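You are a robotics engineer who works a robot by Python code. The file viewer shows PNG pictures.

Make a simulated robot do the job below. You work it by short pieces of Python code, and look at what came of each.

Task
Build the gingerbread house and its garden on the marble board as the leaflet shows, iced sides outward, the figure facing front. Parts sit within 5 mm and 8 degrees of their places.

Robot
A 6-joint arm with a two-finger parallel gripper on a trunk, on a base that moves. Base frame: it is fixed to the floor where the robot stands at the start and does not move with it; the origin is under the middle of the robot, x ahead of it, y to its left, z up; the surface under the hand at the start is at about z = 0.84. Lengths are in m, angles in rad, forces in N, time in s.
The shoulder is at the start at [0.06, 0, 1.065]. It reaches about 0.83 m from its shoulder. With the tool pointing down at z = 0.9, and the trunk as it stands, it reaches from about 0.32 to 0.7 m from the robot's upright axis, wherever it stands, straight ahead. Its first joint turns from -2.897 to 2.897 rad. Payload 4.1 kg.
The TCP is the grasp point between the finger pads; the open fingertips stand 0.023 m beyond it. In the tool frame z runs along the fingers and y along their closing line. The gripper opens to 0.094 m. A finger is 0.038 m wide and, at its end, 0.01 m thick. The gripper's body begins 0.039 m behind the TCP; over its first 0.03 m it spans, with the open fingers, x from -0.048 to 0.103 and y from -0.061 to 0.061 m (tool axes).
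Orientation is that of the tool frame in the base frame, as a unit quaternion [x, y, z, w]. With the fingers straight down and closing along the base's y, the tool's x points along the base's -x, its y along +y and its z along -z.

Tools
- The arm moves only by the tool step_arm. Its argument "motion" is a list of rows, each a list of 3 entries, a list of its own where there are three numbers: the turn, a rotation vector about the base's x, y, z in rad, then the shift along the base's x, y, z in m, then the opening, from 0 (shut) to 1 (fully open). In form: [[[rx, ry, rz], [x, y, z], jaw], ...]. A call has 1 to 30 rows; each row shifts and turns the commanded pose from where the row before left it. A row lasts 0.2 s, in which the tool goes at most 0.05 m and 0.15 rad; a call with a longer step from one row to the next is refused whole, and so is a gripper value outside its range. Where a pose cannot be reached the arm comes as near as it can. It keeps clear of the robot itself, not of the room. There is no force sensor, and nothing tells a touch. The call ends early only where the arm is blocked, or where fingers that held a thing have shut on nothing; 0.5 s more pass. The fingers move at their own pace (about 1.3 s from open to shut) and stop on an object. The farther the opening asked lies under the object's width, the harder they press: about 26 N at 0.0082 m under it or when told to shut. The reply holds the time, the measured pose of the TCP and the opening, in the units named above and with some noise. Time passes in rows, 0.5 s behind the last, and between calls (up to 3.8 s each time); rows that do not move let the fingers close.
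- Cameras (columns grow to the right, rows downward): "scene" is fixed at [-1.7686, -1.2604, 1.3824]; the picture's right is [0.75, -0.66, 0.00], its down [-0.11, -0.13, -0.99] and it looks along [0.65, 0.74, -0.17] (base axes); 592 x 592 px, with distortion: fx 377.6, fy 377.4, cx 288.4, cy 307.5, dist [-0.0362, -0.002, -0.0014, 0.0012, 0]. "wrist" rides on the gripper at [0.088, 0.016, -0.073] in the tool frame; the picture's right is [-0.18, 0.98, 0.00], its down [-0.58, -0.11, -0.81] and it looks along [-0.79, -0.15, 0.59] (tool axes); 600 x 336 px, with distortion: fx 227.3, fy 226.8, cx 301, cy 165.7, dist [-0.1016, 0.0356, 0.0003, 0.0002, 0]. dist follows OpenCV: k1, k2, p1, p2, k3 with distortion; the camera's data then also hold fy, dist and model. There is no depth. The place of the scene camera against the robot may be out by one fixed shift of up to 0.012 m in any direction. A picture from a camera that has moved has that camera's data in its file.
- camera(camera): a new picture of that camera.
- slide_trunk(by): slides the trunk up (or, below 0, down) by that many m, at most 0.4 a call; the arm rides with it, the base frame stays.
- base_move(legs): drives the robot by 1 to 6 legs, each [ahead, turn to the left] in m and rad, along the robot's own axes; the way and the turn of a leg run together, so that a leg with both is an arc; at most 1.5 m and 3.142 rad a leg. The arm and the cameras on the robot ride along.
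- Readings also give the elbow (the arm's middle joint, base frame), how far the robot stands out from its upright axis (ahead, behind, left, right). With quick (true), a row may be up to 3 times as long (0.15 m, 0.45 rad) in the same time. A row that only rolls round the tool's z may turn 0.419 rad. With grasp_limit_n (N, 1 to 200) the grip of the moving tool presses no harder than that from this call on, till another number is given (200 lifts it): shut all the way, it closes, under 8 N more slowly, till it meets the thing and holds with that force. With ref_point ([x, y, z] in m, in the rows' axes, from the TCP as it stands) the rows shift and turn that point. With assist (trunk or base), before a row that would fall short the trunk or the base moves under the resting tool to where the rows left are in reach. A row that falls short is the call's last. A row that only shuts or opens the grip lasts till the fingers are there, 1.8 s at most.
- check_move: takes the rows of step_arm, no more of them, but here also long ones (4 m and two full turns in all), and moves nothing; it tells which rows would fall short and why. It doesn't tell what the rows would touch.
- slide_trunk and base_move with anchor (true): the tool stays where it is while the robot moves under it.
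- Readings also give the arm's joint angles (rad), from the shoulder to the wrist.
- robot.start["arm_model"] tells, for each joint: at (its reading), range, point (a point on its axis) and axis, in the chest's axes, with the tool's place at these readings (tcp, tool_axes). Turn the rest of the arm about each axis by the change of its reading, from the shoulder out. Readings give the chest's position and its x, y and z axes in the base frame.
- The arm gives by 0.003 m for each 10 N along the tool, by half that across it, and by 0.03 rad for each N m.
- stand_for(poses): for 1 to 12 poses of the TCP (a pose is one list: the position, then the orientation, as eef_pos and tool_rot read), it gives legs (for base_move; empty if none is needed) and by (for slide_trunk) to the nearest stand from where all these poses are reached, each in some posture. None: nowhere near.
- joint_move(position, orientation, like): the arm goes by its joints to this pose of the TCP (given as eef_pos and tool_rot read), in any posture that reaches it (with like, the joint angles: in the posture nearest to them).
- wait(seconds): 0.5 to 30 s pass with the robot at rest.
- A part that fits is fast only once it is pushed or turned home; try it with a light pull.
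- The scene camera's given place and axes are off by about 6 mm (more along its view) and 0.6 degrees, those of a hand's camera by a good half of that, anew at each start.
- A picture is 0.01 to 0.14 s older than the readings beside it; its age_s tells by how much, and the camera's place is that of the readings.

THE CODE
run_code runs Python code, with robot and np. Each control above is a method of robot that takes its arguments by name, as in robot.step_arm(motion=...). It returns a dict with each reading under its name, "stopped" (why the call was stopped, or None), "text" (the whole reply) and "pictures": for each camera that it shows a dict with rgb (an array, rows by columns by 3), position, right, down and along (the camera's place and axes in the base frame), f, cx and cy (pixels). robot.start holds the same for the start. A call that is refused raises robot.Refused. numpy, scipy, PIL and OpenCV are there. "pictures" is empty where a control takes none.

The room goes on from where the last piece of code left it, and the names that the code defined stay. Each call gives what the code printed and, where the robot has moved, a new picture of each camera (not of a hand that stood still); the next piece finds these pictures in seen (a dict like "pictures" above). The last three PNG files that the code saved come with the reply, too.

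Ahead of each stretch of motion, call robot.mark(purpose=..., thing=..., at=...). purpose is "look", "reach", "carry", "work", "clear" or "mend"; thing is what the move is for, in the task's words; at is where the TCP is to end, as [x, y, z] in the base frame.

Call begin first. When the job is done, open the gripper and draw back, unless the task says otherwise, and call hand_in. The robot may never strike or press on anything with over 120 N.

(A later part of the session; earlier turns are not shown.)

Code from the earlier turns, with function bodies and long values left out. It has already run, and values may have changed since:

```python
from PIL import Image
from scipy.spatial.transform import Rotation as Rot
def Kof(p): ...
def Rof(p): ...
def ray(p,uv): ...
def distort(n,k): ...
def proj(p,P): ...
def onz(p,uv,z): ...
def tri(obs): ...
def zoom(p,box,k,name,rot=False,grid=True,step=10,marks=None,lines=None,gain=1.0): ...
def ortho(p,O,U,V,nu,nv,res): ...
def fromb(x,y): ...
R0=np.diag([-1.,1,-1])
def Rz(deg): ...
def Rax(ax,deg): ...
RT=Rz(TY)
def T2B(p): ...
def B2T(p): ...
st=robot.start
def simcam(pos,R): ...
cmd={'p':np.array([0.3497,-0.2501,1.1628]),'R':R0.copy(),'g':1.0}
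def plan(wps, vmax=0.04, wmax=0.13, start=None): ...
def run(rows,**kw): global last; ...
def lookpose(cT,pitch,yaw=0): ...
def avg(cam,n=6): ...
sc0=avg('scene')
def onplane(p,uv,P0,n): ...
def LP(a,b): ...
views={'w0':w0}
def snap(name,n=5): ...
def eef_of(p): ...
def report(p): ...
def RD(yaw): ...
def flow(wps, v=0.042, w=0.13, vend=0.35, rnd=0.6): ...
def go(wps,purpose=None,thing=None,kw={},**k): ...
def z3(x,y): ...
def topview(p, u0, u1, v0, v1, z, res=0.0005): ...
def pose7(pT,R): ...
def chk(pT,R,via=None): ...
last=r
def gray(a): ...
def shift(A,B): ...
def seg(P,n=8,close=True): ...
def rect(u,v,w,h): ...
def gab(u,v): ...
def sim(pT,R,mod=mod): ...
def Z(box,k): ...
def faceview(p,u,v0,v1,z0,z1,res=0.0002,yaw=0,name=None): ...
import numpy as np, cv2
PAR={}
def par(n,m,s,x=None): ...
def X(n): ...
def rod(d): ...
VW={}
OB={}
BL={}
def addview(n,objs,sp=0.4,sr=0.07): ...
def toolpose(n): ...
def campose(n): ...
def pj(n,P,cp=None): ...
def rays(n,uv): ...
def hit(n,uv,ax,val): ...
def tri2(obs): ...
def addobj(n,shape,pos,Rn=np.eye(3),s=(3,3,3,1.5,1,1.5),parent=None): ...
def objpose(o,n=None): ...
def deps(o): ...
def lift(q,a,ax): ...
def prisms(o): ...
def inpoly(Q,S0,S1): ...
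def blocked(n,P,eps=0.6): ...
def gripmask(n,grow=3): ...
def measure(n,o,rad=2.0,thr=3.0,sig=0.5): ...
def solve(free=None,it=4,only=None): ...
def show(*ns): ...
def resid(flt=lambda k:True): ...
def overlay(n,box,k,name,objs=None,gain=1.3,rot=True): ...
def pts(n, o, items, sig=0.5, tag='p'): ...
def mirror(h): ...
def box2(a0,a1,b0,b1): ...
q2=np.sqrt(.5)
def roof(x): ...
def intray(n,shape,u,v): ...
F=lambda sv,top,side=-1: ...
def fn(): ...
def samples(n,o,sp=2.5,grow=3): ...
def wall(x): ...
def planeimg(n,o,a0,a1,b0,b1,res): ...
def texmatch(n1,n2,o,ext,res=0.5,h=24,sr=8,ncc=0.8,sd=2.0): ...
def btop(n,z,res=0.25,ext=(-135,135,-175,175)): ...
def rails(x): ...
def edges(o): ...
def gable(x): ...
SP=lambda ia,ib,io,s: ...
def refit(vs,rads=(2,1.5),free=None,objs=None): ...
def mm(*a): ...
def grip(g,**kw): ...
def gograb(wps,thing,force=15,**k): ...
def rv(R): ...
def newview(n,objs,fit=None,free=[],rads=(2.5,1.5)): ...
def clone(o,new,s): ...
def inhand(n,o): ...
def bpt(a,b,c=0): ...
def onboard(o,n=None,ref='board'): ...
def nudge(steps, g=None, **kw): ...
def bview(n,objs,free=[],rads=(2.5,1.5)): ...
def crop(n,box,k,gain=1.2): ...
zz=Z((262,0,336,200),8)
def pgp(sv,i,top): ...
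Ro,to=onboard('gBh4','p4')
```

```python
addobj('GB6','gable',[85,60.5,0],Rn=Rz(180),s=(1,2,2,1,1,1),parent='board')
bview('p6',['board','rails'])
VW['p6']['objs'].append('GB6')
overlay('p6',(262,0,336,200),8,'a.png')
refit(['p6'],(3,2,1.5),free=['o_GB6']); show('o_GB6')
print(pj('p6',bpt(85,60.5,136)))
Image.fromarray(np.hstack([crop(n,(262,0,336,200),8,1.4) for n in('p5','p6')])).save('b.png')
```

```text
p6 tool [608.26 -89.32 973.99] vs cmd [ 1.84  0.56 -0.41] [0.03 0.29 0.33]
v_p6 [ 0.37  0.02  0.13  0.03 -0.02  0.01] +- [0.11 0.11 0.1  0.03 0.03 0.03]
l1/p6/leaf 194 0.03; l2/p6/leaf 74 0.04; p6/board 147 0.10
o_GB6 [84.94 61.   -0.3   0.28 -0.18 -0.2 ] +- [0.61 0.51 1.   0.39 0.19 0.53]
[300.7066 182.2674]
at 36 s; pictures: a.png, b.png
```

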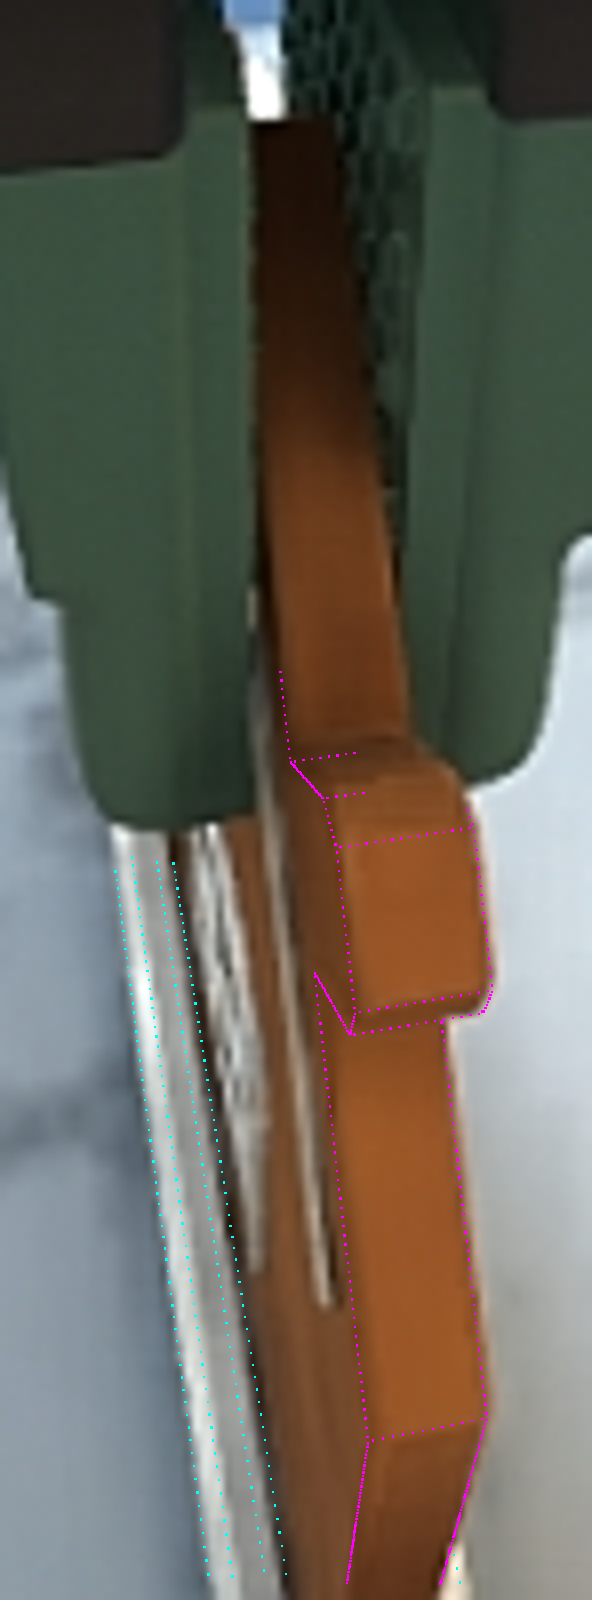

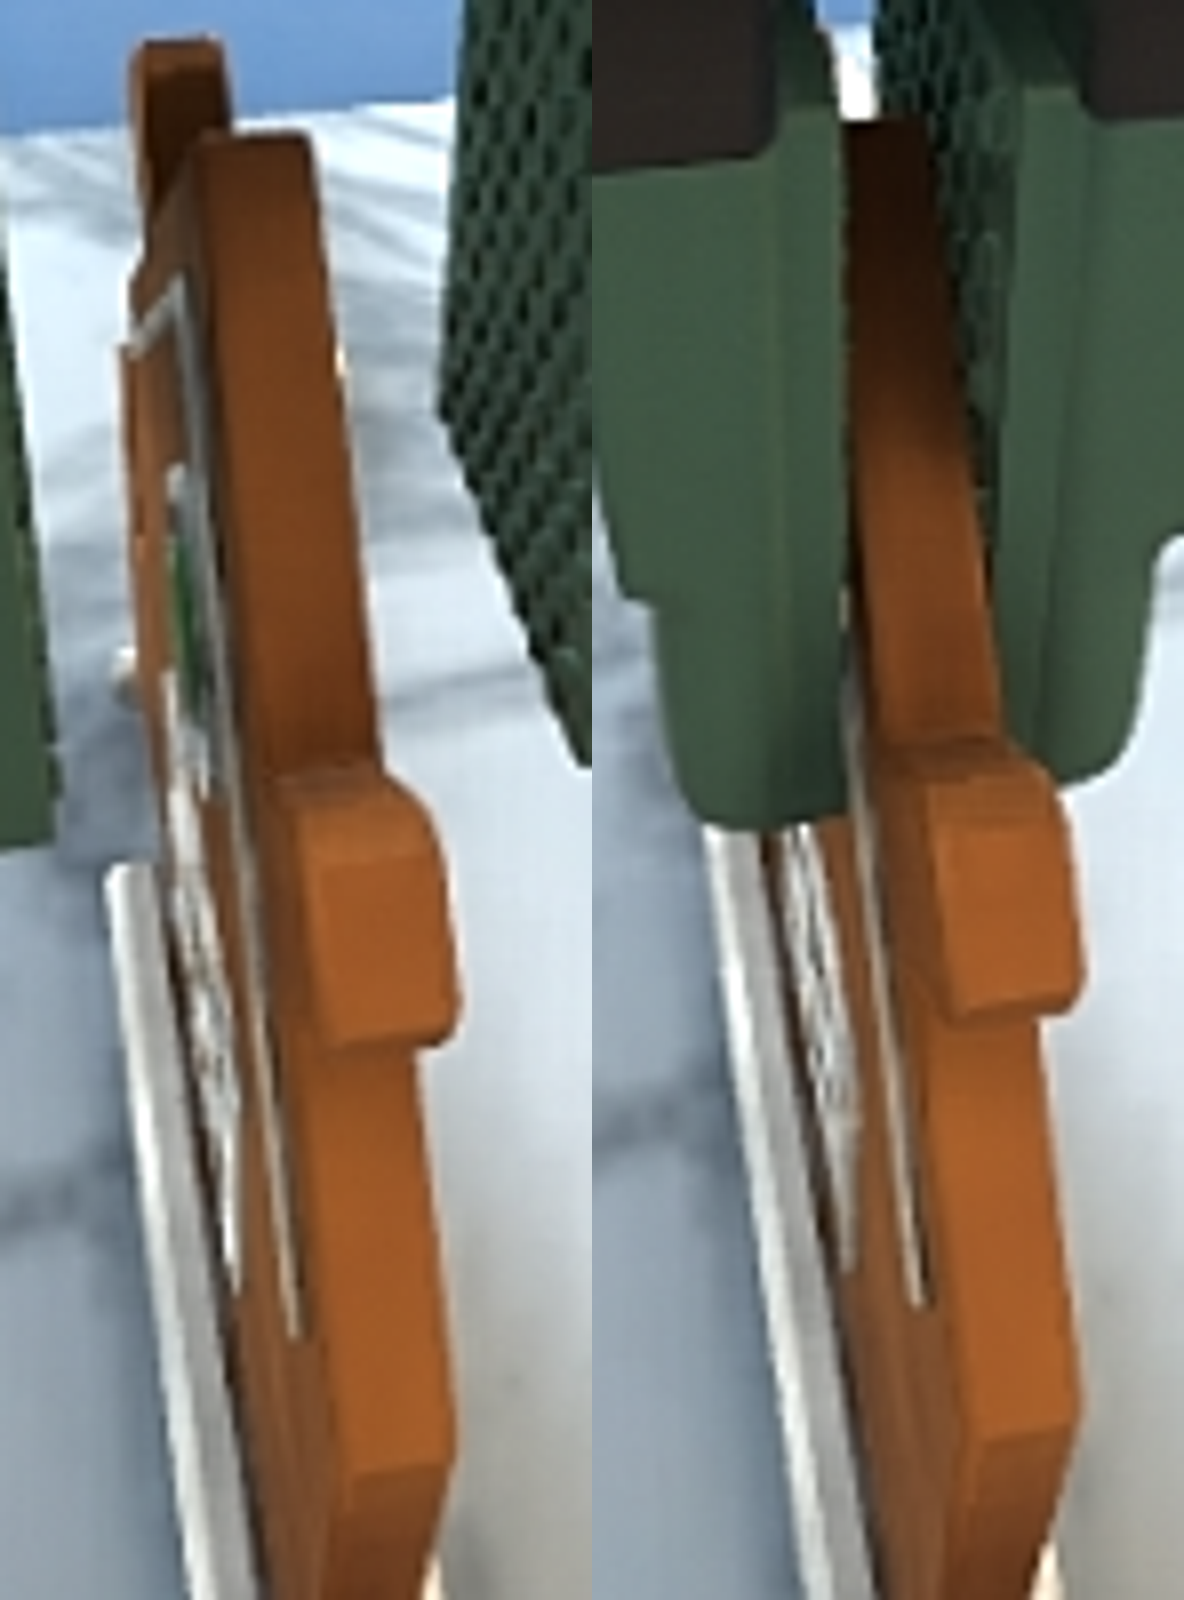

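```python
def release(g,thing,up):
    robot.mark(purpose='clear',thing=thing,at=(cmd['p']+T2B(mm(up))).round(4).tolist())
    return grip(g)
def here(): return B2T(cmd['p'])*1e3
release(0.36,'back gable wall',(0,0,60))
R,t=objpose('gF'); print(t,rv(R))
h=here()
r=go([(mm(h+[0,0,70]),RD(-90),0.36),(mm(t[0]-5,t[1]-30,1045),None,0.45),(mm(t[0],t[1],1030),None,0.45),(mm(t[0],t[1],1010),None,0.45,0.025)],'reach','front gable wall')
```

```text
t 37.2 T pos [ 0.6081 -0.0906  0.9745] err mm [ 1.7 -0.7  0.1] rot err deg [0.07 0.14 0.38] grip 0.0338 stopped None
[733.5467 372.1689 847.5971] [ 0.008  -0.1383  0.1597]
16 rows
t 41.0 T pos [0.7367 0.3722 1.0107] err mm [3.2 0.  0.7] rot err deg [0.13 0.19 0.43] grip 0.0427 stopped None
at 41 s; pictures: scene, wrist
```

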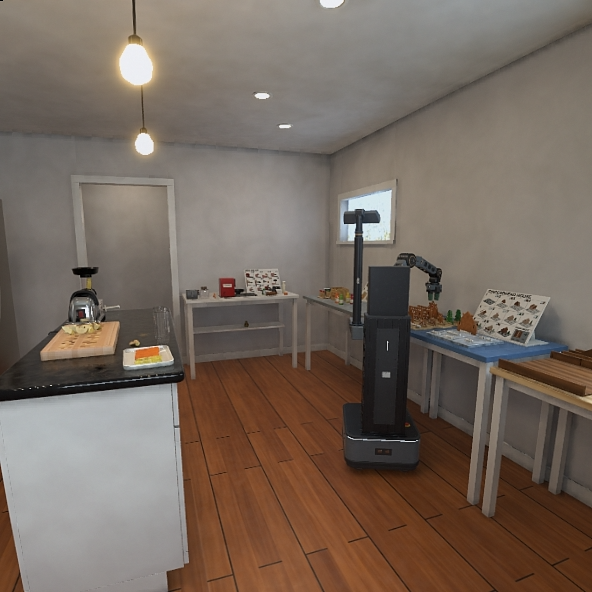

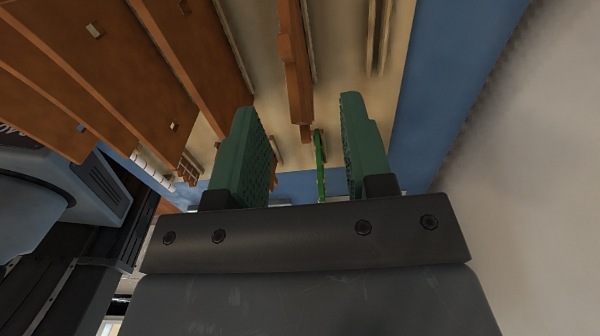

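```python
newview('t4',['tray','gF','r2','r1'])
for k in [k for k in BL if k[0]=='e' and k[2].startswith('gBh') and k[1]!='p1']: del BL[k]
for n in ('p2','p3','p4'): OB[VW[n]['objs'][-1]]['nofit']=True
solve(); refit(['t4','t3','t1','g1'],(1.5,))
show('he','in','o_tray','o_board','o_gF','v_t4','s_gable','s_roof','s_rails','o_GB','o_GB6','o_gBh'); resid(lambda k:'t4' in k)
print(objpose('gF'),toolpose('t4')[1]-here())
overlay('t4',(20,0,400,210),5,'a.png')
```

```text
t4 tool [ 736.43  373.55 1010.49] vs cmd [2.89 1.39 0.49] [0.18 0.18 0.37]
v_t4 [-0.17 -0.08 -0.01  0.03 -0.08 -0.02] +- [0.06 0.12 0.11 0.04 0.03 0.04]
t4/tray 150 0.15; t4/gF 102 0.32; t4/r2 111 0.06; t4/r1 185 0.07
he [ 1.58 -1.39  2.15  0.07 -0.13 -0.5 ] +- [0.23 0.11 0.37 0.02 0.04 0.04]
in [-0.02 -0.44 -0.47 -0.  ] +- [0.14 0.09 0.13 0.  ]
o_tray [622.13 296.9  847.56   0.     0.     0.09] +- [0.24 0.27 0.41 0.   0.   0.06]
o_board [ 523.4  -148.44  855.49    0.      0.      0.04] +- [0.19 0.24 0.47 0.   0.   0.06]
o_gF [111.53  75.16  -0.01  -0.    -0.13   0.06] +- [0.21 0.17 0.09 0.04 0.07 0.07]
v_t4 [-0.15  0.01 -0.04  0.01 -0.06 -0.02] +- [0.23 0.29 0.22 0.05 0.04 0.05]
s_gable [  6.6   74.56 136.49  55.27   4.08  40.98  34.84  46.43  13.96   2.6   56.74  70.09   1.84  44.97] +- [0.03 0.23 0.25 0.12 0.1  2.   0.1  0.12 0.08 0.15 0.7  0.65 0.07 0.1 ]
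s_roof [  6.59  74.89 100.17  49.88   4.71  52.69  66.61] +- [0.07 0.14 0.23 0.13 0.07 0.32 0.3 ]
s_rails [   7.5     3.4    11.      2.5     6.5     3.      8.89   84.97  -15.41   60.07   45.     79.3    60.07 -104.96   12.     34.     41.2   -55.75
 -100.63   21.     27.37 -100.45  118.62    1.81   30.     36.75] +- [1.   1.   1.   1.   1.   1.   0.54 0.48 0.35 0.38 2.   0.34 0.48 0.52 2.   2.   0.5  0.43 1.44 2.   1.44 0.35 0.45 0.41 2.   0.27]
o_GB [85.01 55.55  4.99 -3.17 -0.22 -0.13] +- [0.23 0.45 0.4  0.16 0.09 0.08]
o_GB6 [84.77 60.93  0.32  0.12 -0.1  -0.15] +- [0.62 0.62 1.07 0.41 0.2  0.53]
o_gBh [  0.64   0.53 120.95  -0.3   -0.01   0.18] +- [0.3  0.16 0.37 0.08 0.18 0.17]
t4/tray 149 0.12; t4/gF 102 0.29; t4/r2 111 0.06; t4/r1 185 0.06
(array([[ 1.    , -0.0026, -0.0022],
       [ 0.0026,  1.    ,  0.    ],
       [ 0.0022, -0.    ,  1.    ]]), array([733.5415, 372.2311, 847.5544])) [2.9061 1.4674 0.4674]
at 41 s; pictures: a.png
```

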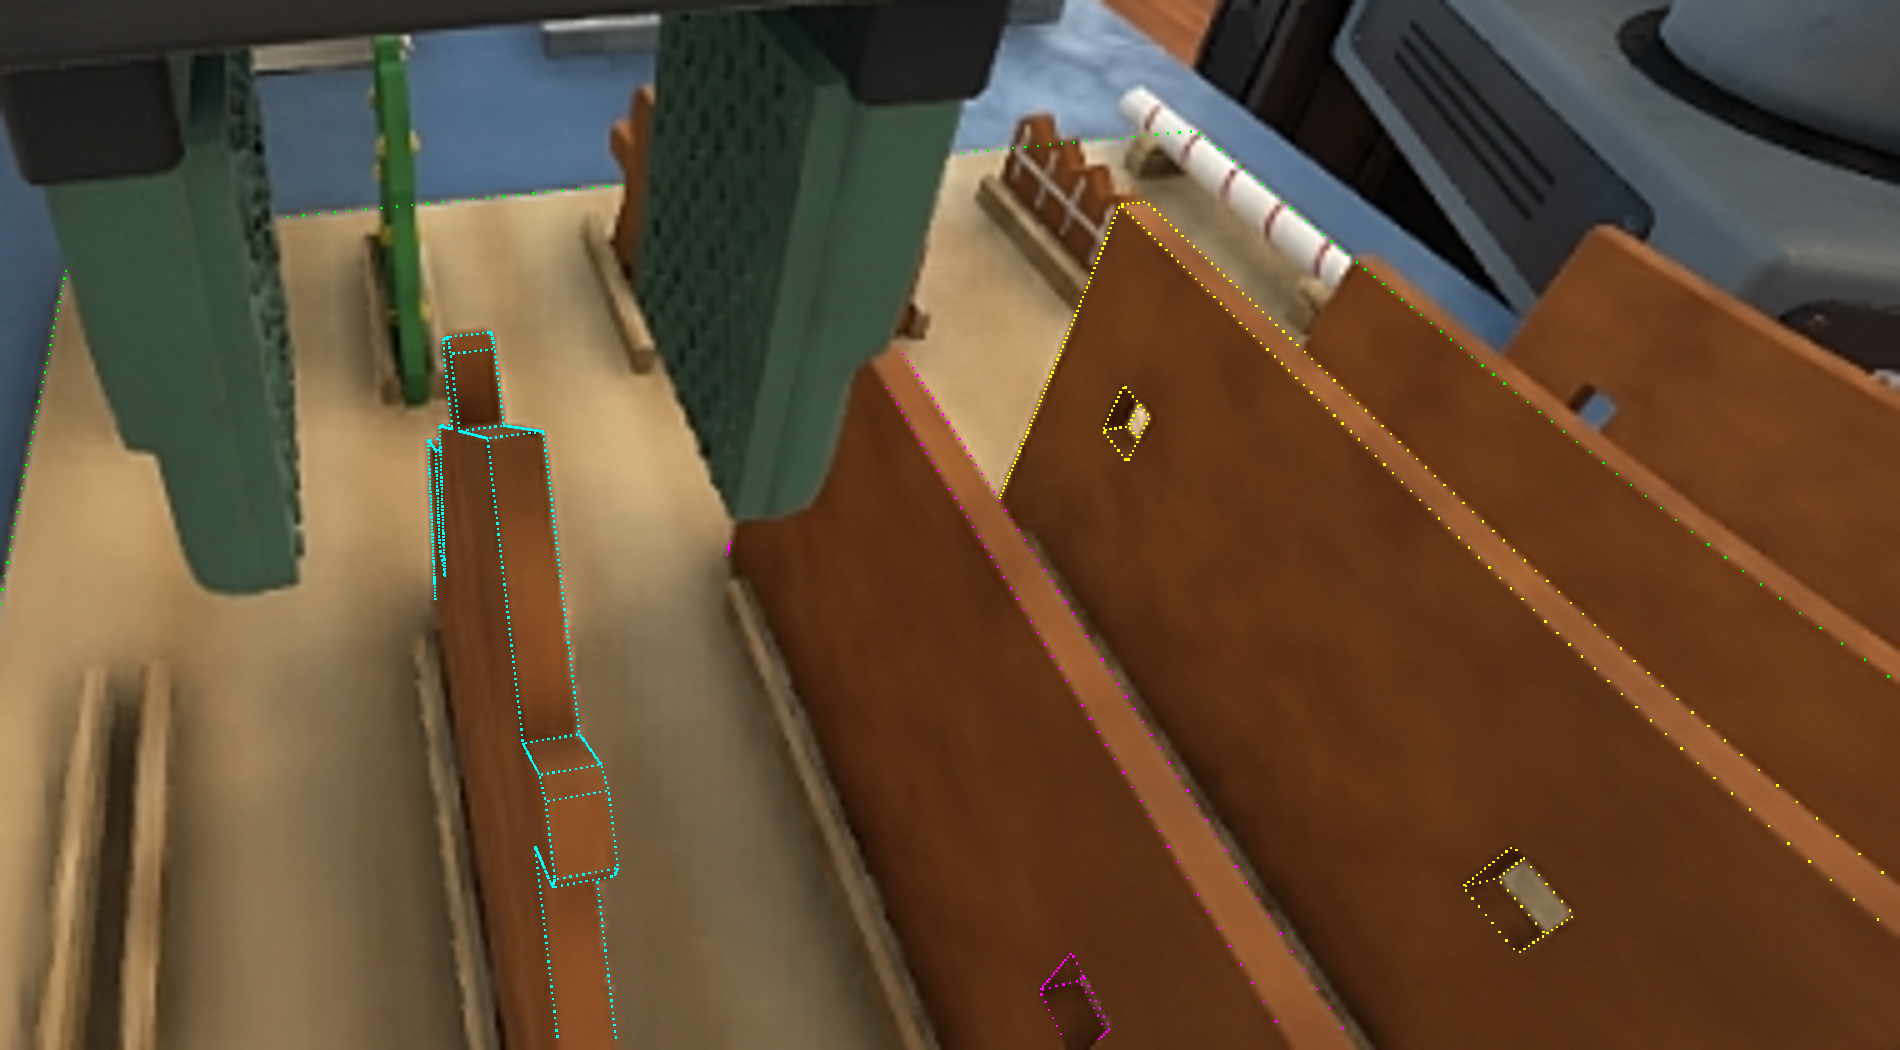

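```python
def corr(n,tT,RT_):
    # command that brings the real tool to (tT mm, RT_ table-frame rotation), given the error seen in view n
    R,t=toolpose(n); p=views[n]; e=t-B2T(p['cp'])*1e3; E=R@(RT.T@p['cR']).T
    return mm(np.array(tT)-e),RT@E.T@RT_
def RDt(y): return Rz(y)@R0
p,R=corr('t4',objpose('gF')[1]+[-.2,0,119],RDt(-89.9))
r=gograb([(p,R,0.3,0.025)],'front gable wall')
```

```text
t 43.1 T pos [0.732  0.3711 0.9661] err mm [1.6 0.3 0. ] rot err deg [ 0.14 -0.05  0.54] grip 0.0068 stopped None
at 43 s; pictures: scene, wrist
```

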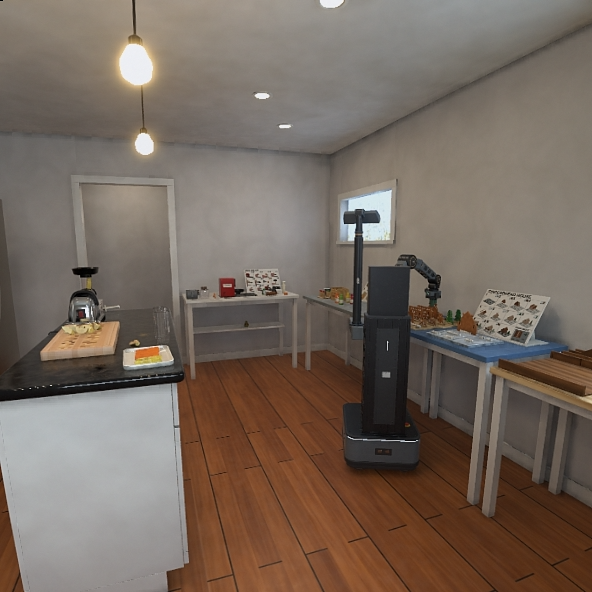

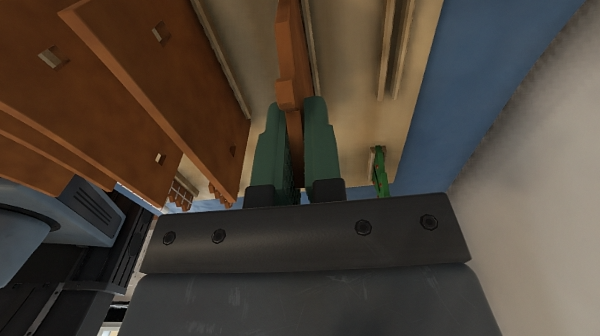

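```python
clone('gF','gF2',(.7,.2,.1,.03,.7,.7))
newview('g2',['tray','gF2','r2','r1'],free=['o_gF2'])
Rh,th=inhand('g2','gF2'); print(Rh,th)
AM=robot.start['arm_model']; JI=[0,1,3,4,5,6]
def FK(q,chest=None,allj=False):
    cp_,ca=chest or CH
    R=np.array(ca,float).T; t=np.array(cp_,float); J=[]
    for i in JI:
        a=np.array(AM['axis'][i]);a=a/np.linalg.norm(a);pt=np.array(AM['point'][i])
        J.append((t+R@pt,R@a))
        M=cv2.Rodrigues(a*(q[i]-AM['at'][i]))[0]; t=t+R@(pt-M@pt); R=R@M
    P=t+R@np.array(AM['tcp']);Rt_=R@R0
    return (P,Rt_,J)
CH=([0.2331,0.0898,1.0646],[[0.736,0.677,0],[-0.677,0.736,0],[0,0,1]])
def JAC(P,J): return np.array([np.r_[np.cross(a,P-p),a] for p,a in J]).T
def IK(p,R,q0):
    q=np.array(q0,float)
    for i in range(200):
        P,Rq,J=FK(q);e=np.r_[p-P,Rot.from_matrix(R@Rq.T).as_rotvec()]
        if np.abs(e).max()<1e-6:break
        A=JAC(P,J);d=np.linalg.solve(A.T@A+1e-5*np.eye(6),A.T@e);q[JI]+=d*min(1,.2/np.abs(d).max())
    return q
def feats(q):
    P,Rq,J=FK(q);A=JAC(P,J);F=[A[:,i]*0.003 for i in range(6)]
    F+=[A[:,i]*0.001*f(q[JI[i]]) for i in range(6) for f in (np.sin,np.cos)]
    for a,b in((1,2),(2,4)):
        d=J[b][0]-J[a][0];F.append(np.r_[d/np.linalg.norm(d),0,0,0]*0.001)
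    for i in (1,2): F.append(A[:,i]*0.006*np.linalg.norm((J[4][0]-J[i][0])[:2]))
    for i in range(3): F+=[np.r_[Rq[:,i],0,0,0]*0.0007,np.r_[0,0,0,Rq[:,i]]*0.002,np.eye(6)[i]*0.001,np.eye(6)[3+i]*0.001]
    return np.array(F).T
QD=np.array(last['joint angles'])
def fiterr(names):
    global EW
    A=[];b=[];W=np.r_[[1/0.0005]*3,[1/0.0015]*3]
    for n in names:
        p=views[n];R,t=toolpose(n);q=IK(p['cp'],p['cR'],p.get('q',[1.3,.6,0,1.4,0,1.1,0]))
        A.append(feats(q)*W[:,None]);b.append(np.r_[T2B(t/1e3)-p['cp'],Rot.from_matrix(RT@R@p['cR'].T).as_rotvec()]*W)
    A=np.vstack(A);b=np.concatenate(b);EW=np.linalg.solve(A.T@A+np.eye(A.shape[1]),A.T@b)
    return ((b-A@EW).reshape(-1,6)/W*[1e3,1e3,1e3,57.3,57.3,57.3]).round(2)
EV=['t1','t3','g1','p1','p3','p5','p6','t4','g2']
print(fiterr(EV)); print(EW[:6]*0.003)
def pre(tT,RT_,q0=[1.3,.6,0,1.4,0,1.1,0]):
    q=IK(T2B(mm(tT)),RT@RT_,q0);e=feats(q)@EW
    return mm(tT)-B2T(e[:3]),Rot.from_rotvec(-e[3:]).as_matrix()@RT@RT_
overlay('g2',(20,0,400,210),5,'a.png')
```

```text
g2 tool [732.67 372.06 965.62] vs cmd [ 2.24  1.3  -0.47] [ 0.2  -0.02  0.58]
v_g2 [ 0.22  0.31 -0.38  0.01 -0.08  0.03] +- [0.1  0.06 0.09 0.04 0.04 0.03]
o_gF2 [111.45  75.25  -0.02  -0.01  -0.46  -0.03] +- [0.45 0.11 0.1  0.03 0.15 0.37]
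g2/tray 94 0.10; g2/gF2 106 0.19; g2/r2 239 0.10; g2/r1 173 0.11
[[-0.0045  1.      0.0007]
 [ 1.      0.0045 -0.004 ]
 [-0.004   0.0007 -1.    ]] [  0.189    0.3231 118.0733]
[[-0.93 -1.46  0.32 -0.13  0.02 -0.19]
 [ 0.2   0.31 -0.36  0.06 -0.    0.24]
 [-0.29  1.07  1.47  0.05  0.09 -0.11]
 [ 0.24  0.23 -1.41  0.08  0.03 -0.05]
 [ 0.06 -0.09  0.49 -0.11 -0.21 -0.15]
 [-1.02 -0.53 -0.3  -0.03  0.08  0.13]
 [ 0.16  0.64 -0.12  0.01  0.19  0.04]
 [ 1.17 -0.19  0.29  0.1   0.07 -0.03]
 [ 0.46 -0.07 -0.47  0.04 -0.15  0.17]]
[-0.0007 -0.0002  0.0011 -0.0003  0.0011 -0.0031]
at 43 s; pictures: a.png
```

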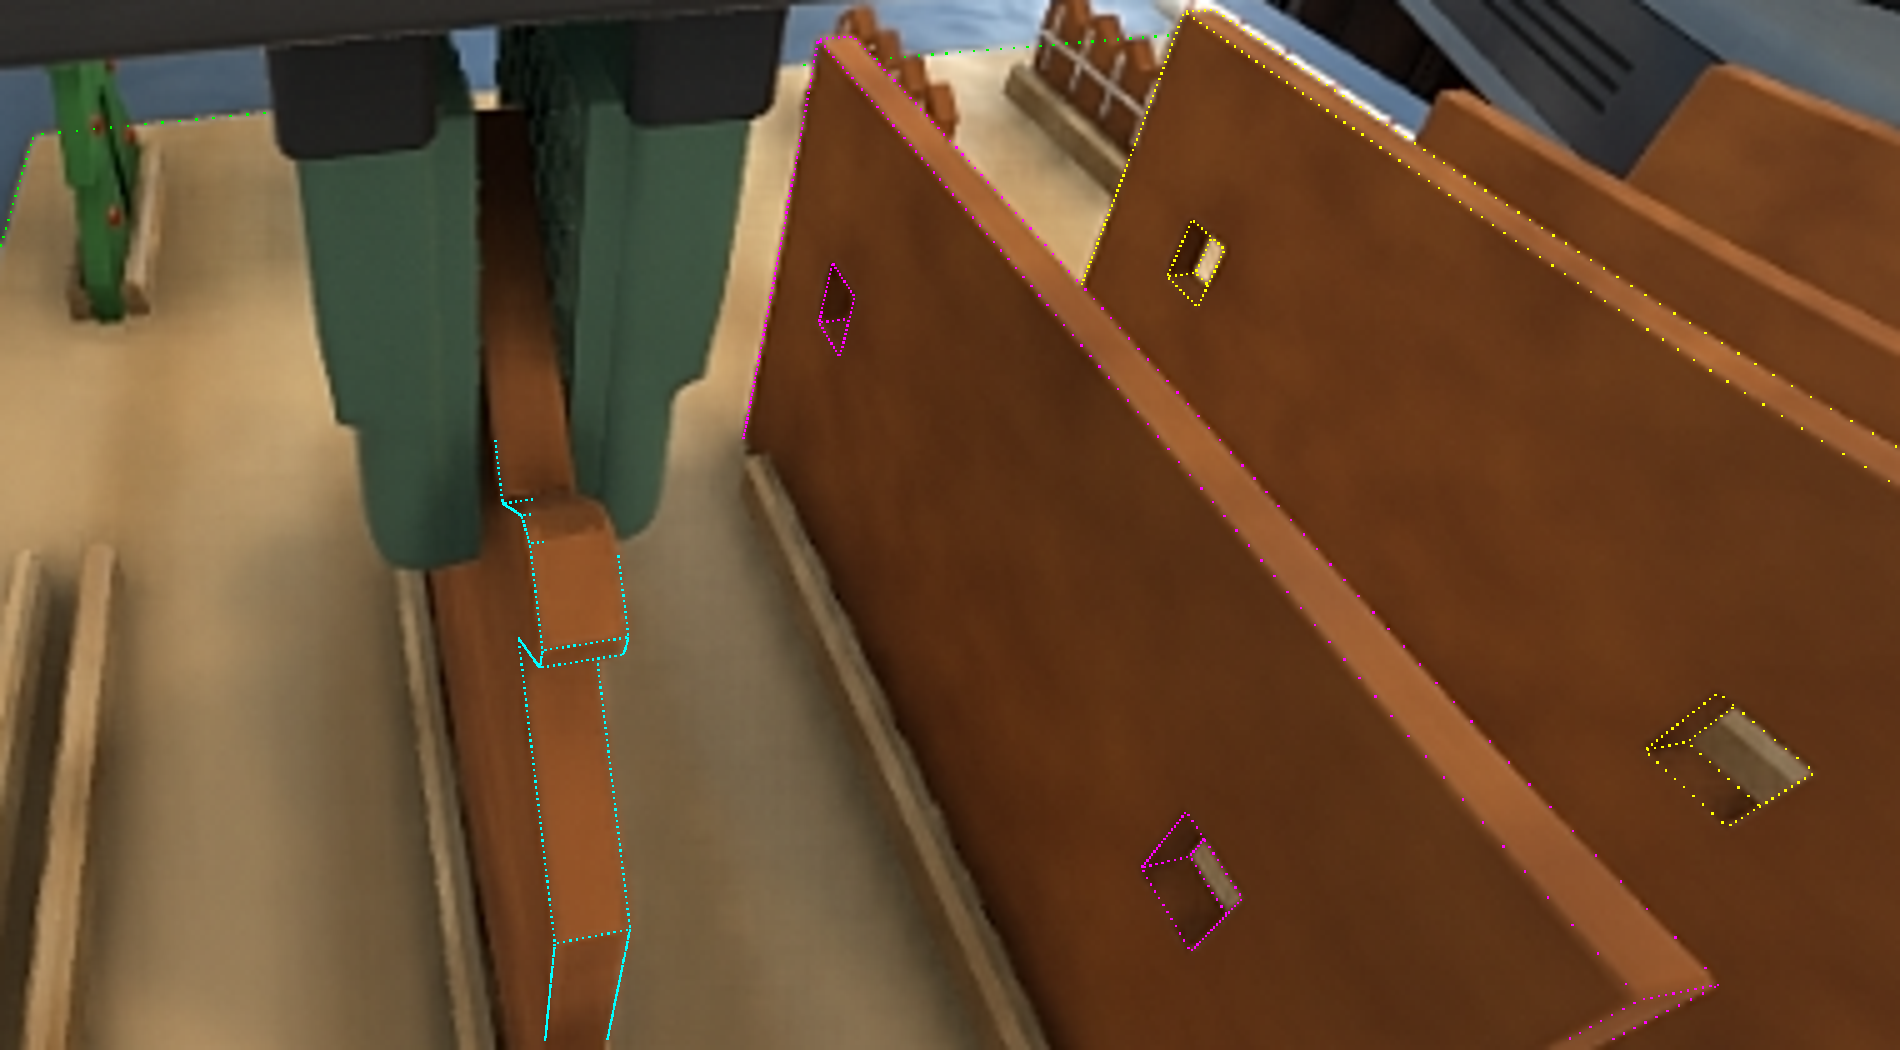

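```python
RH2=np.array([[0,1,0],[1,0,0],[0,0,-1.]])
addobj('gFh','gable',[0.2,0.35,118.07],Rn=RH2,s=(.2,.4,.2,.3,.1,.4),parent='tool'); X('o_gFh')[3:]=[-.23,0,.2]
def toolfor(o,posB,RB):
    # tool pose (table frame) that puts held object o at posB, RB in the board frame
    Rb,tb=objpose('board');x=X('o_'+o);Rh=rod(x[3:])@OB[o]['Rn']
    R=Rb@RB@Rh.T; return tb+Rb@np.array(posB,float)-R@x[:3],R
tT,Rt_=toolfor('gFh',[-15.2,58.3,20],rod([-3,0,0])); p,R=pre(tT,Rt_); print(p,tT)
h=here()
r=go([(mm(h+[0,0,35]),None,0,0.03),(mm(h+[0,-5,110]),None,0),(mm(700,310,1092),None,0),(mm(560,60,1085),None,0),(p+[0,0.005,0.04],R,0),(p,R,0,0.02)],'carry','front gable wall')
```

```text
[ 0.5068 -0.084   0.9946] [508.2817 -84.1675 993.4058]
19 rows
t 47.4 T pos [ 0.5078 -0.0843  0.9954] err mm [ 1.  -0.3  0.8] rot err deg [0.15 0.28 0.35] grip 0.0067 stopped None
at 47 s; pictures: scene, wrist
```

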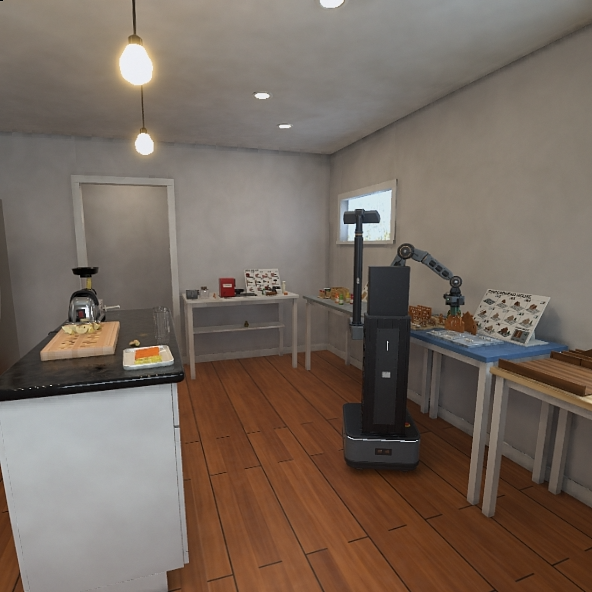

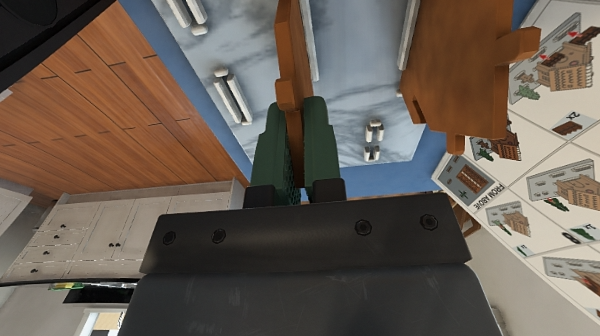

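```python
addobj('B','gable',[85,60.8,0],Rn=Rz(180),s=(1,1.5,1,.5,2,1),parent='board')
bview('p7',['board','rails','gFh','B'],free=['o_gFh','o_B'])
Ro,to=onboard('gFh','p7'); print(to,rv(Ro))
overlay('p7',(160,0,560,210),5,'a.png')
```

```text
p7 tool [509.07 -83.34 994.68] vs cmd [2.26 0.68 0.05] [0.2  0.32 0.4 ]
v_p7 [ 0.73  0.05 -0.56  0.01 -0.01  0.04] +- [0.2  0.18 0.16 0.03 0.04 0.03]
o_gFh [  0.3    0.64 118.    -0.34   0.     0.18] +- [0.14 0.13 0.18 0.07 0.07 0.15]
o_B [84.41 60.73  0.38  0.04  0.05 -0.05] +- [0.38 0.38 0.25 0.11 0.15 0.14]
l1/p7/leaf 142 0.05; l2/p7/leaf 60 0.03; p7/board 102 0.16; p7/gFh 144 0.30; p7/B 178 0.26
[-14.3647  59.4232  21.3208] [-2.9026  0.0117  0.1724]
at 47 s; pictures: a.png
```

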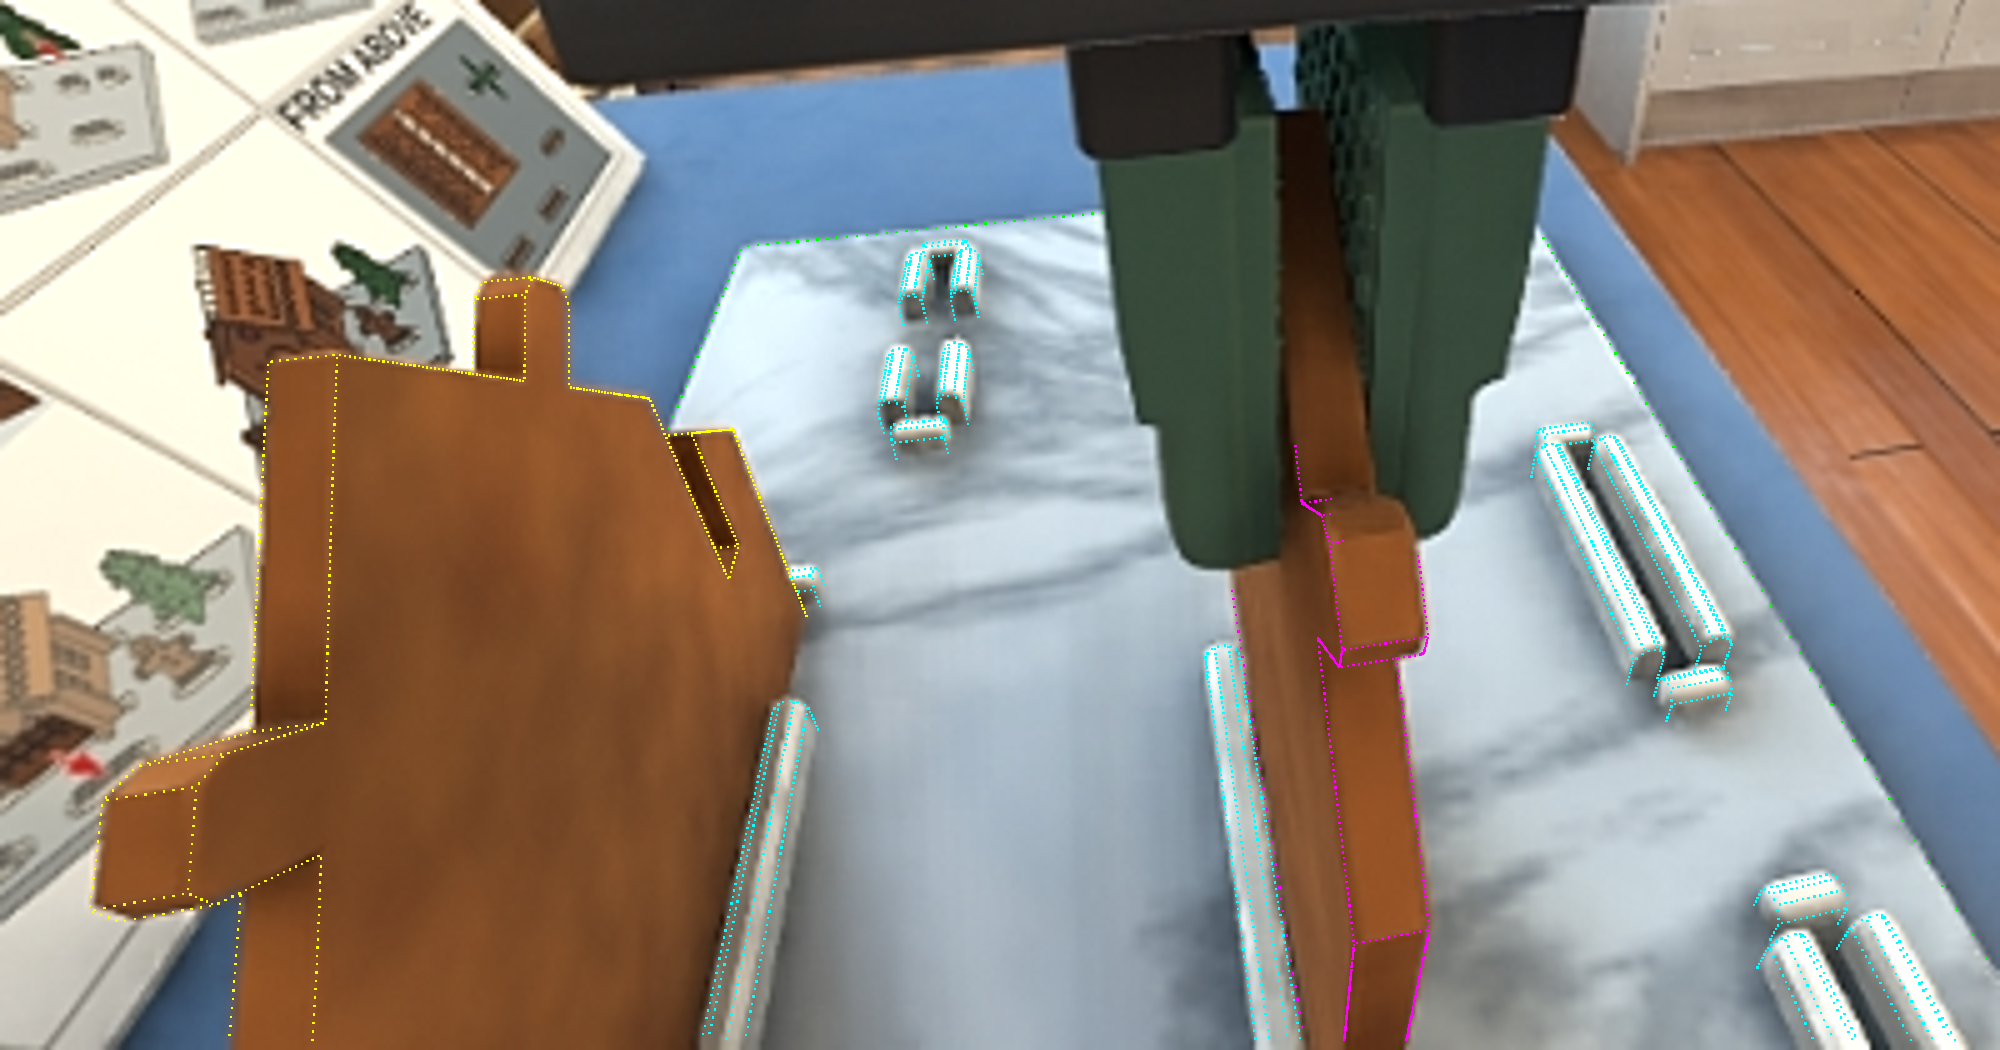

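```python
def seat(n,o,poses,step=0.004,wstep=0.025):
    wps=[]
    for posB,RB in poses:
        p,R=corr(n,*toolfor(o,posB,RB)); wps.append((T2B(p),R,None))
    return run(plan(wps,vmax=step,wmax=wstep))
robot.mark(purpose='carry',thing='front gable wall',at=T2B(mm(bpt(-15,60.7,118))).round(4).tolist())
Rm=rod([-3,0,0])
r=seat('p7','gFh',[([-15.1,58.6,18],Rm),([-15.1,58.6,6.7],Rm),([-15.1,61.1,6.3],Rm),([-15.1,61.0,2.2],np.eye(3)),([-15.1,60.9,0.0],np.eye(3))])
```

```text
t 49.5 T pos [ 0.5089 -0.088   0.9747] err mm [2.8 0.5 1.3] rot err deg [0.07 0.2  0.51] grip 0.0067 stopped None
at 49 s; pictures: scene, wrist
```

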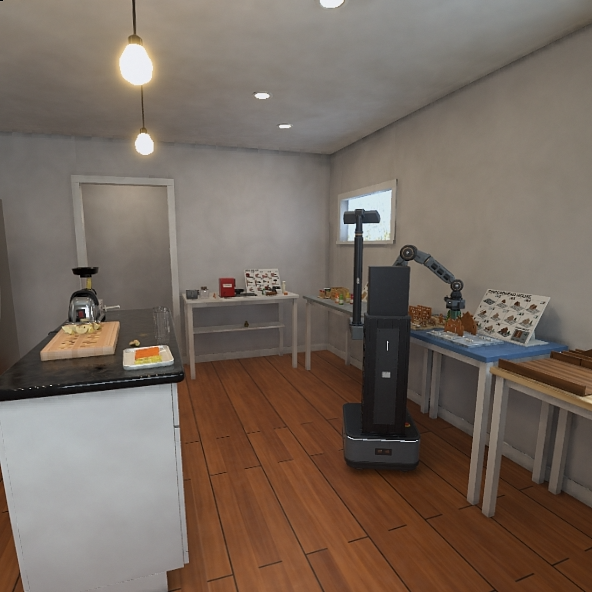

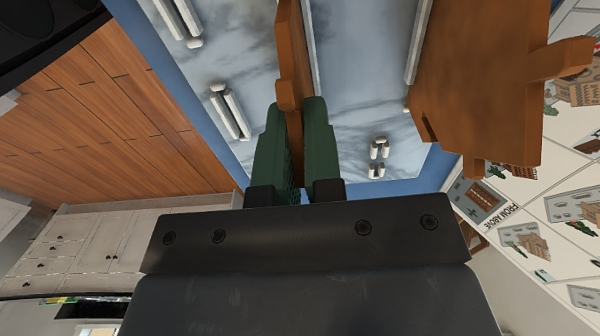

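```python
bview('p8',['board','rails','gFh','B'])
Ro,to=onboard('gFh','p8'); print(to,rv(Ro))
BL.pop(('e','p8','gFh'))
overlay('p8',(160,0,560,210),5,'a.png')
```

```text
p8 tool [508.19 -87.64 974.14] vs cmd [2.12 0.88 0.7 ] [0.11 0.25 0.38]
v_p8 [-0.4  -0.58  0.1   0.01  0.03 -0.04] +- [0.09 0.07 0.07 0.02 0.03 0.01]
l1/p8/leaf 92 0.05; l2/p8/leaf 34 0.06; p8/board 102 0.16; p8/gFh 144 0.35; p8/B 211 0.24
[-15.0901  60.9161   0.6523] [-0.0892 -0.0703 -0.0135]
at 49 s; pictures: a.png
```

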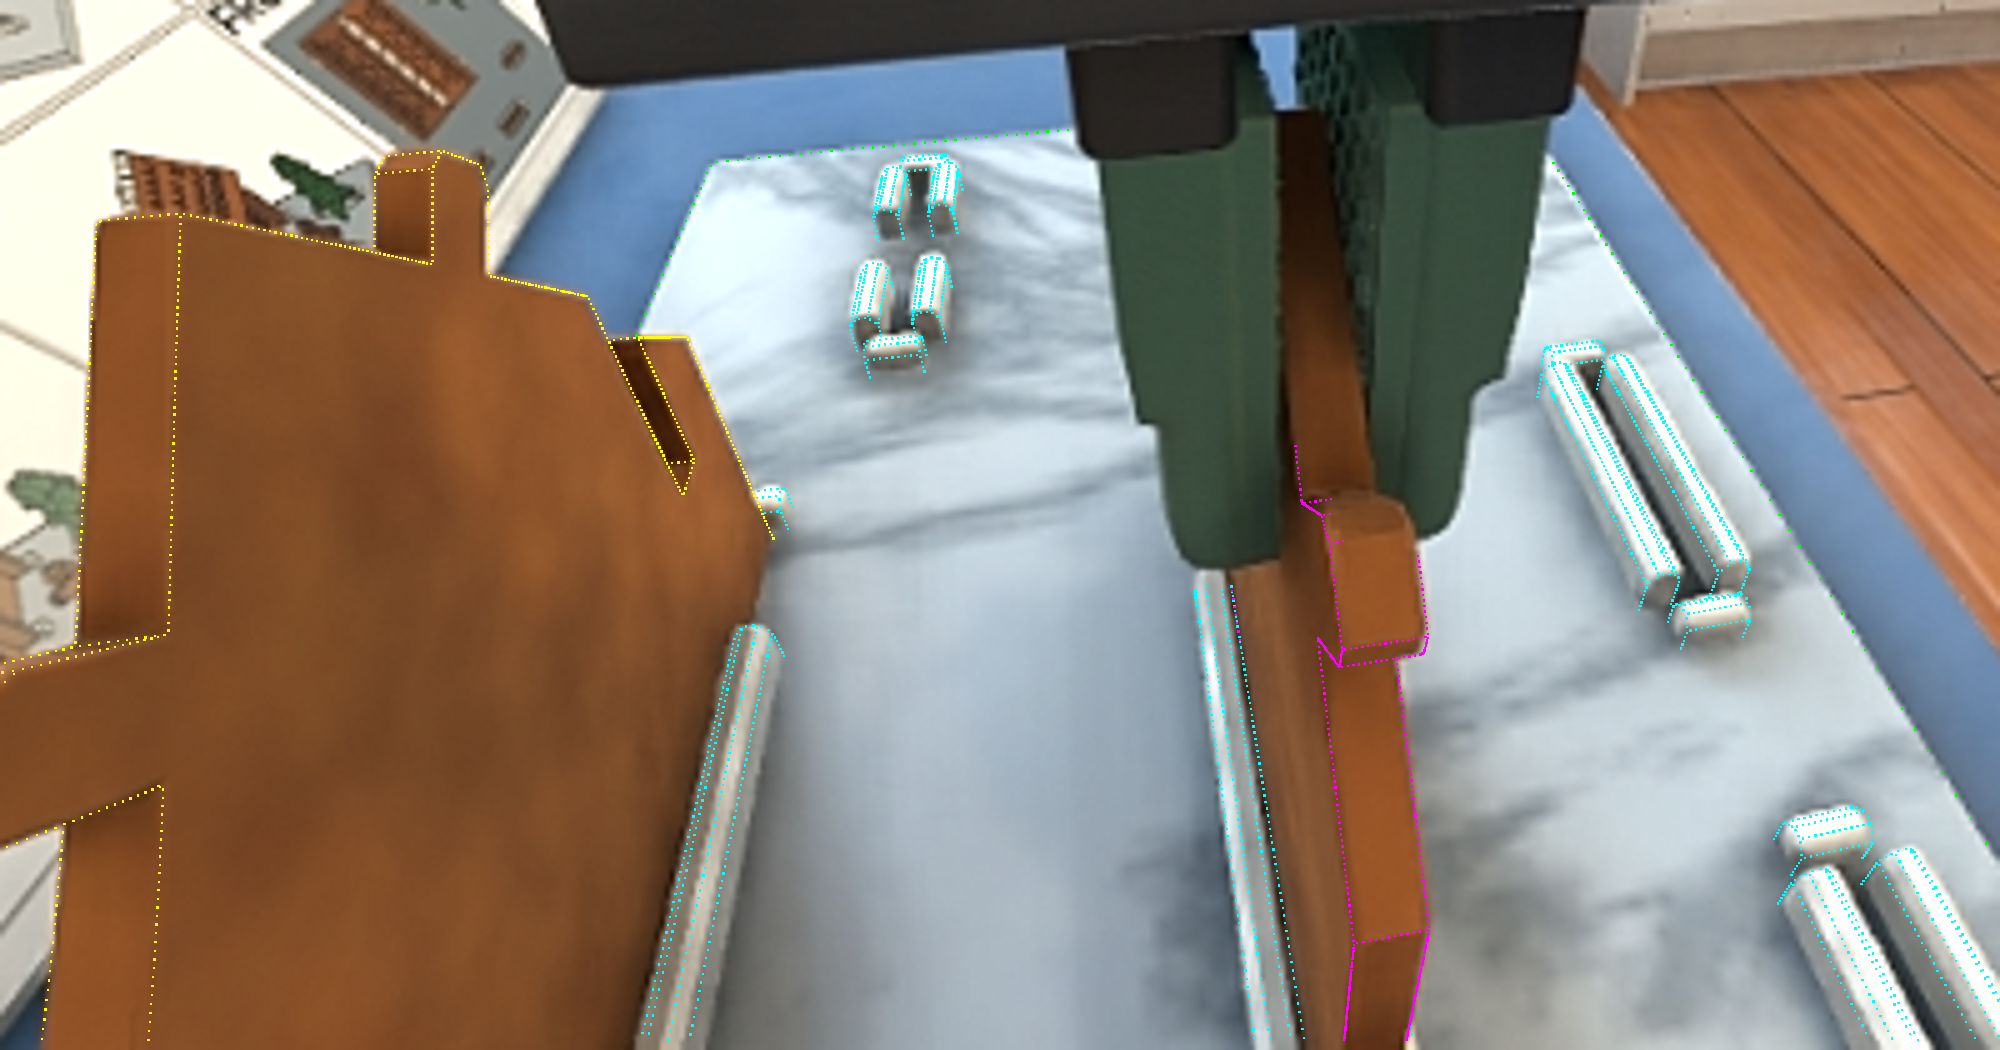

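```python
sc1=avg('scene',8)
def sccrop(sc,P,k=22,r=22):
    u,v=np.round(proj(sc,P)).astype(int); return np.array(Image.fromarray(np.clip(sc['rgb']*1.6,0,255).astype(np.uint8)).crop((u-r,v-2*r+4,u+r,v+10)).resize((2*r*k,(2*r+6)*k),Image.BICUBIC))
Image.fromarray(np.hstack([sccrop(sc0,st['eef_pos']),sccrop(sc1,last['eef_pos'])])).save('a.png')
zoom(views['b2'],(110,150,520,336),4,'b.png',rot=True,step=20,gain=1.5)
def tooly(uv,y=None,x=None):
    R,t=toolpose('b2');C,d=rays('b2',uv);C=R.T@(C-t);d=d@R
    return C+d*(((y-C[1])/d[:,1]) if y is not None else ((x-C[0])/d[:,0]))[:,None]
for x in (15,20,25,30,40): print(x,tooly([(159,214),(445,192),(139,270),(471,258),(136,286),(477,275)],x=x).round(1).tolist())
VW['t4']['objs']+=['w1','w2'];VW['g2']['objs']+=['w1','w2']
z5=Z((20,0,400,210),5)
pts('t4','w2',[(F(-1,1,1),z5(1353,261))],1);pts('t4','w1',[(F(-1,1,1),z5(1594,228))],1);pts('g2','w2',[(F(-1,1,1),z5(1441,92))],1);pts('g2','w1',[(F(-1,1,1),z5(1712,68))],1)
PAR['s_wall']['m'][2]=78
fr=['o_w1','o_w2','s_wall'];
for k in [k for k in BL if k[0]=='e' and k[2] in('w1','w2')]: del BL[k]
solve(fr); refit(['w0','t4','g2'],(2.5,2,1.5),free=fr,objs=['w1','w2']); show(*fr)
overlay('w0',(460,40,600,140),12,'c.png')
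```

```text
15 [[15.0, -57.6, -34.5], [15.0, 52.5, -34.8], [15.0, -57.4, -56.5], [15.0, 52.4, -56.7], [15.0, -56.2, -61.8], [15.0, 52.2, -61.3]]
20 [[20.0, -52.6, -37.0], [20.0, 50.0, -37.3], [20.0, -52.4, -57.5], [20.0, 49.9, -57.7], [20.0, -51.3, -62.5], [20.0, 49.7, -62.0]]
25 [[25.0, -47.7, -39.5], [25.0, 47.4, -39.8], [25.0, -47.5, -58.6], [25.0, 47.3, -58.7], [25.0, -46.5, -63.1], [25.0, 47.2, -62.7]]
30 [[30.0, -42.7, -42.0], [30.0, 44.9, -42.3], [30.0, -42.6, -59.6], [30.0, 44.8, -59.8], [30.0, -41.6, -63.8], [30.0, 44.6, -63.4]]
40 [[40.0, -32.8, -47.1], [40.0, 39.9, -47.3], [40.0, -32.7, -61.6], [40.0, 39.8, -61.8], [40.0, -31.9, -65.1], [40.0, 39.6, -64.8]]
o_w1 [-184.64   75.2    -0.01   -0.      0.06   -0.06] +- [0.27 0.59 0.09 0.05 0.23 0.12]
o_w2 [-110.61   75.31    0.01    0.      0.01   -0.09] +- [0.36 0.58 0.09 0.05 0.28 0.15]
s_wall [ 6.6  74.87 76.01 50.11  4.56 40.85] +- [0.14 0.59 0.1  0.59 0.31 0.68]
at 49 s; pictures: a.png, b.png, c.png
```

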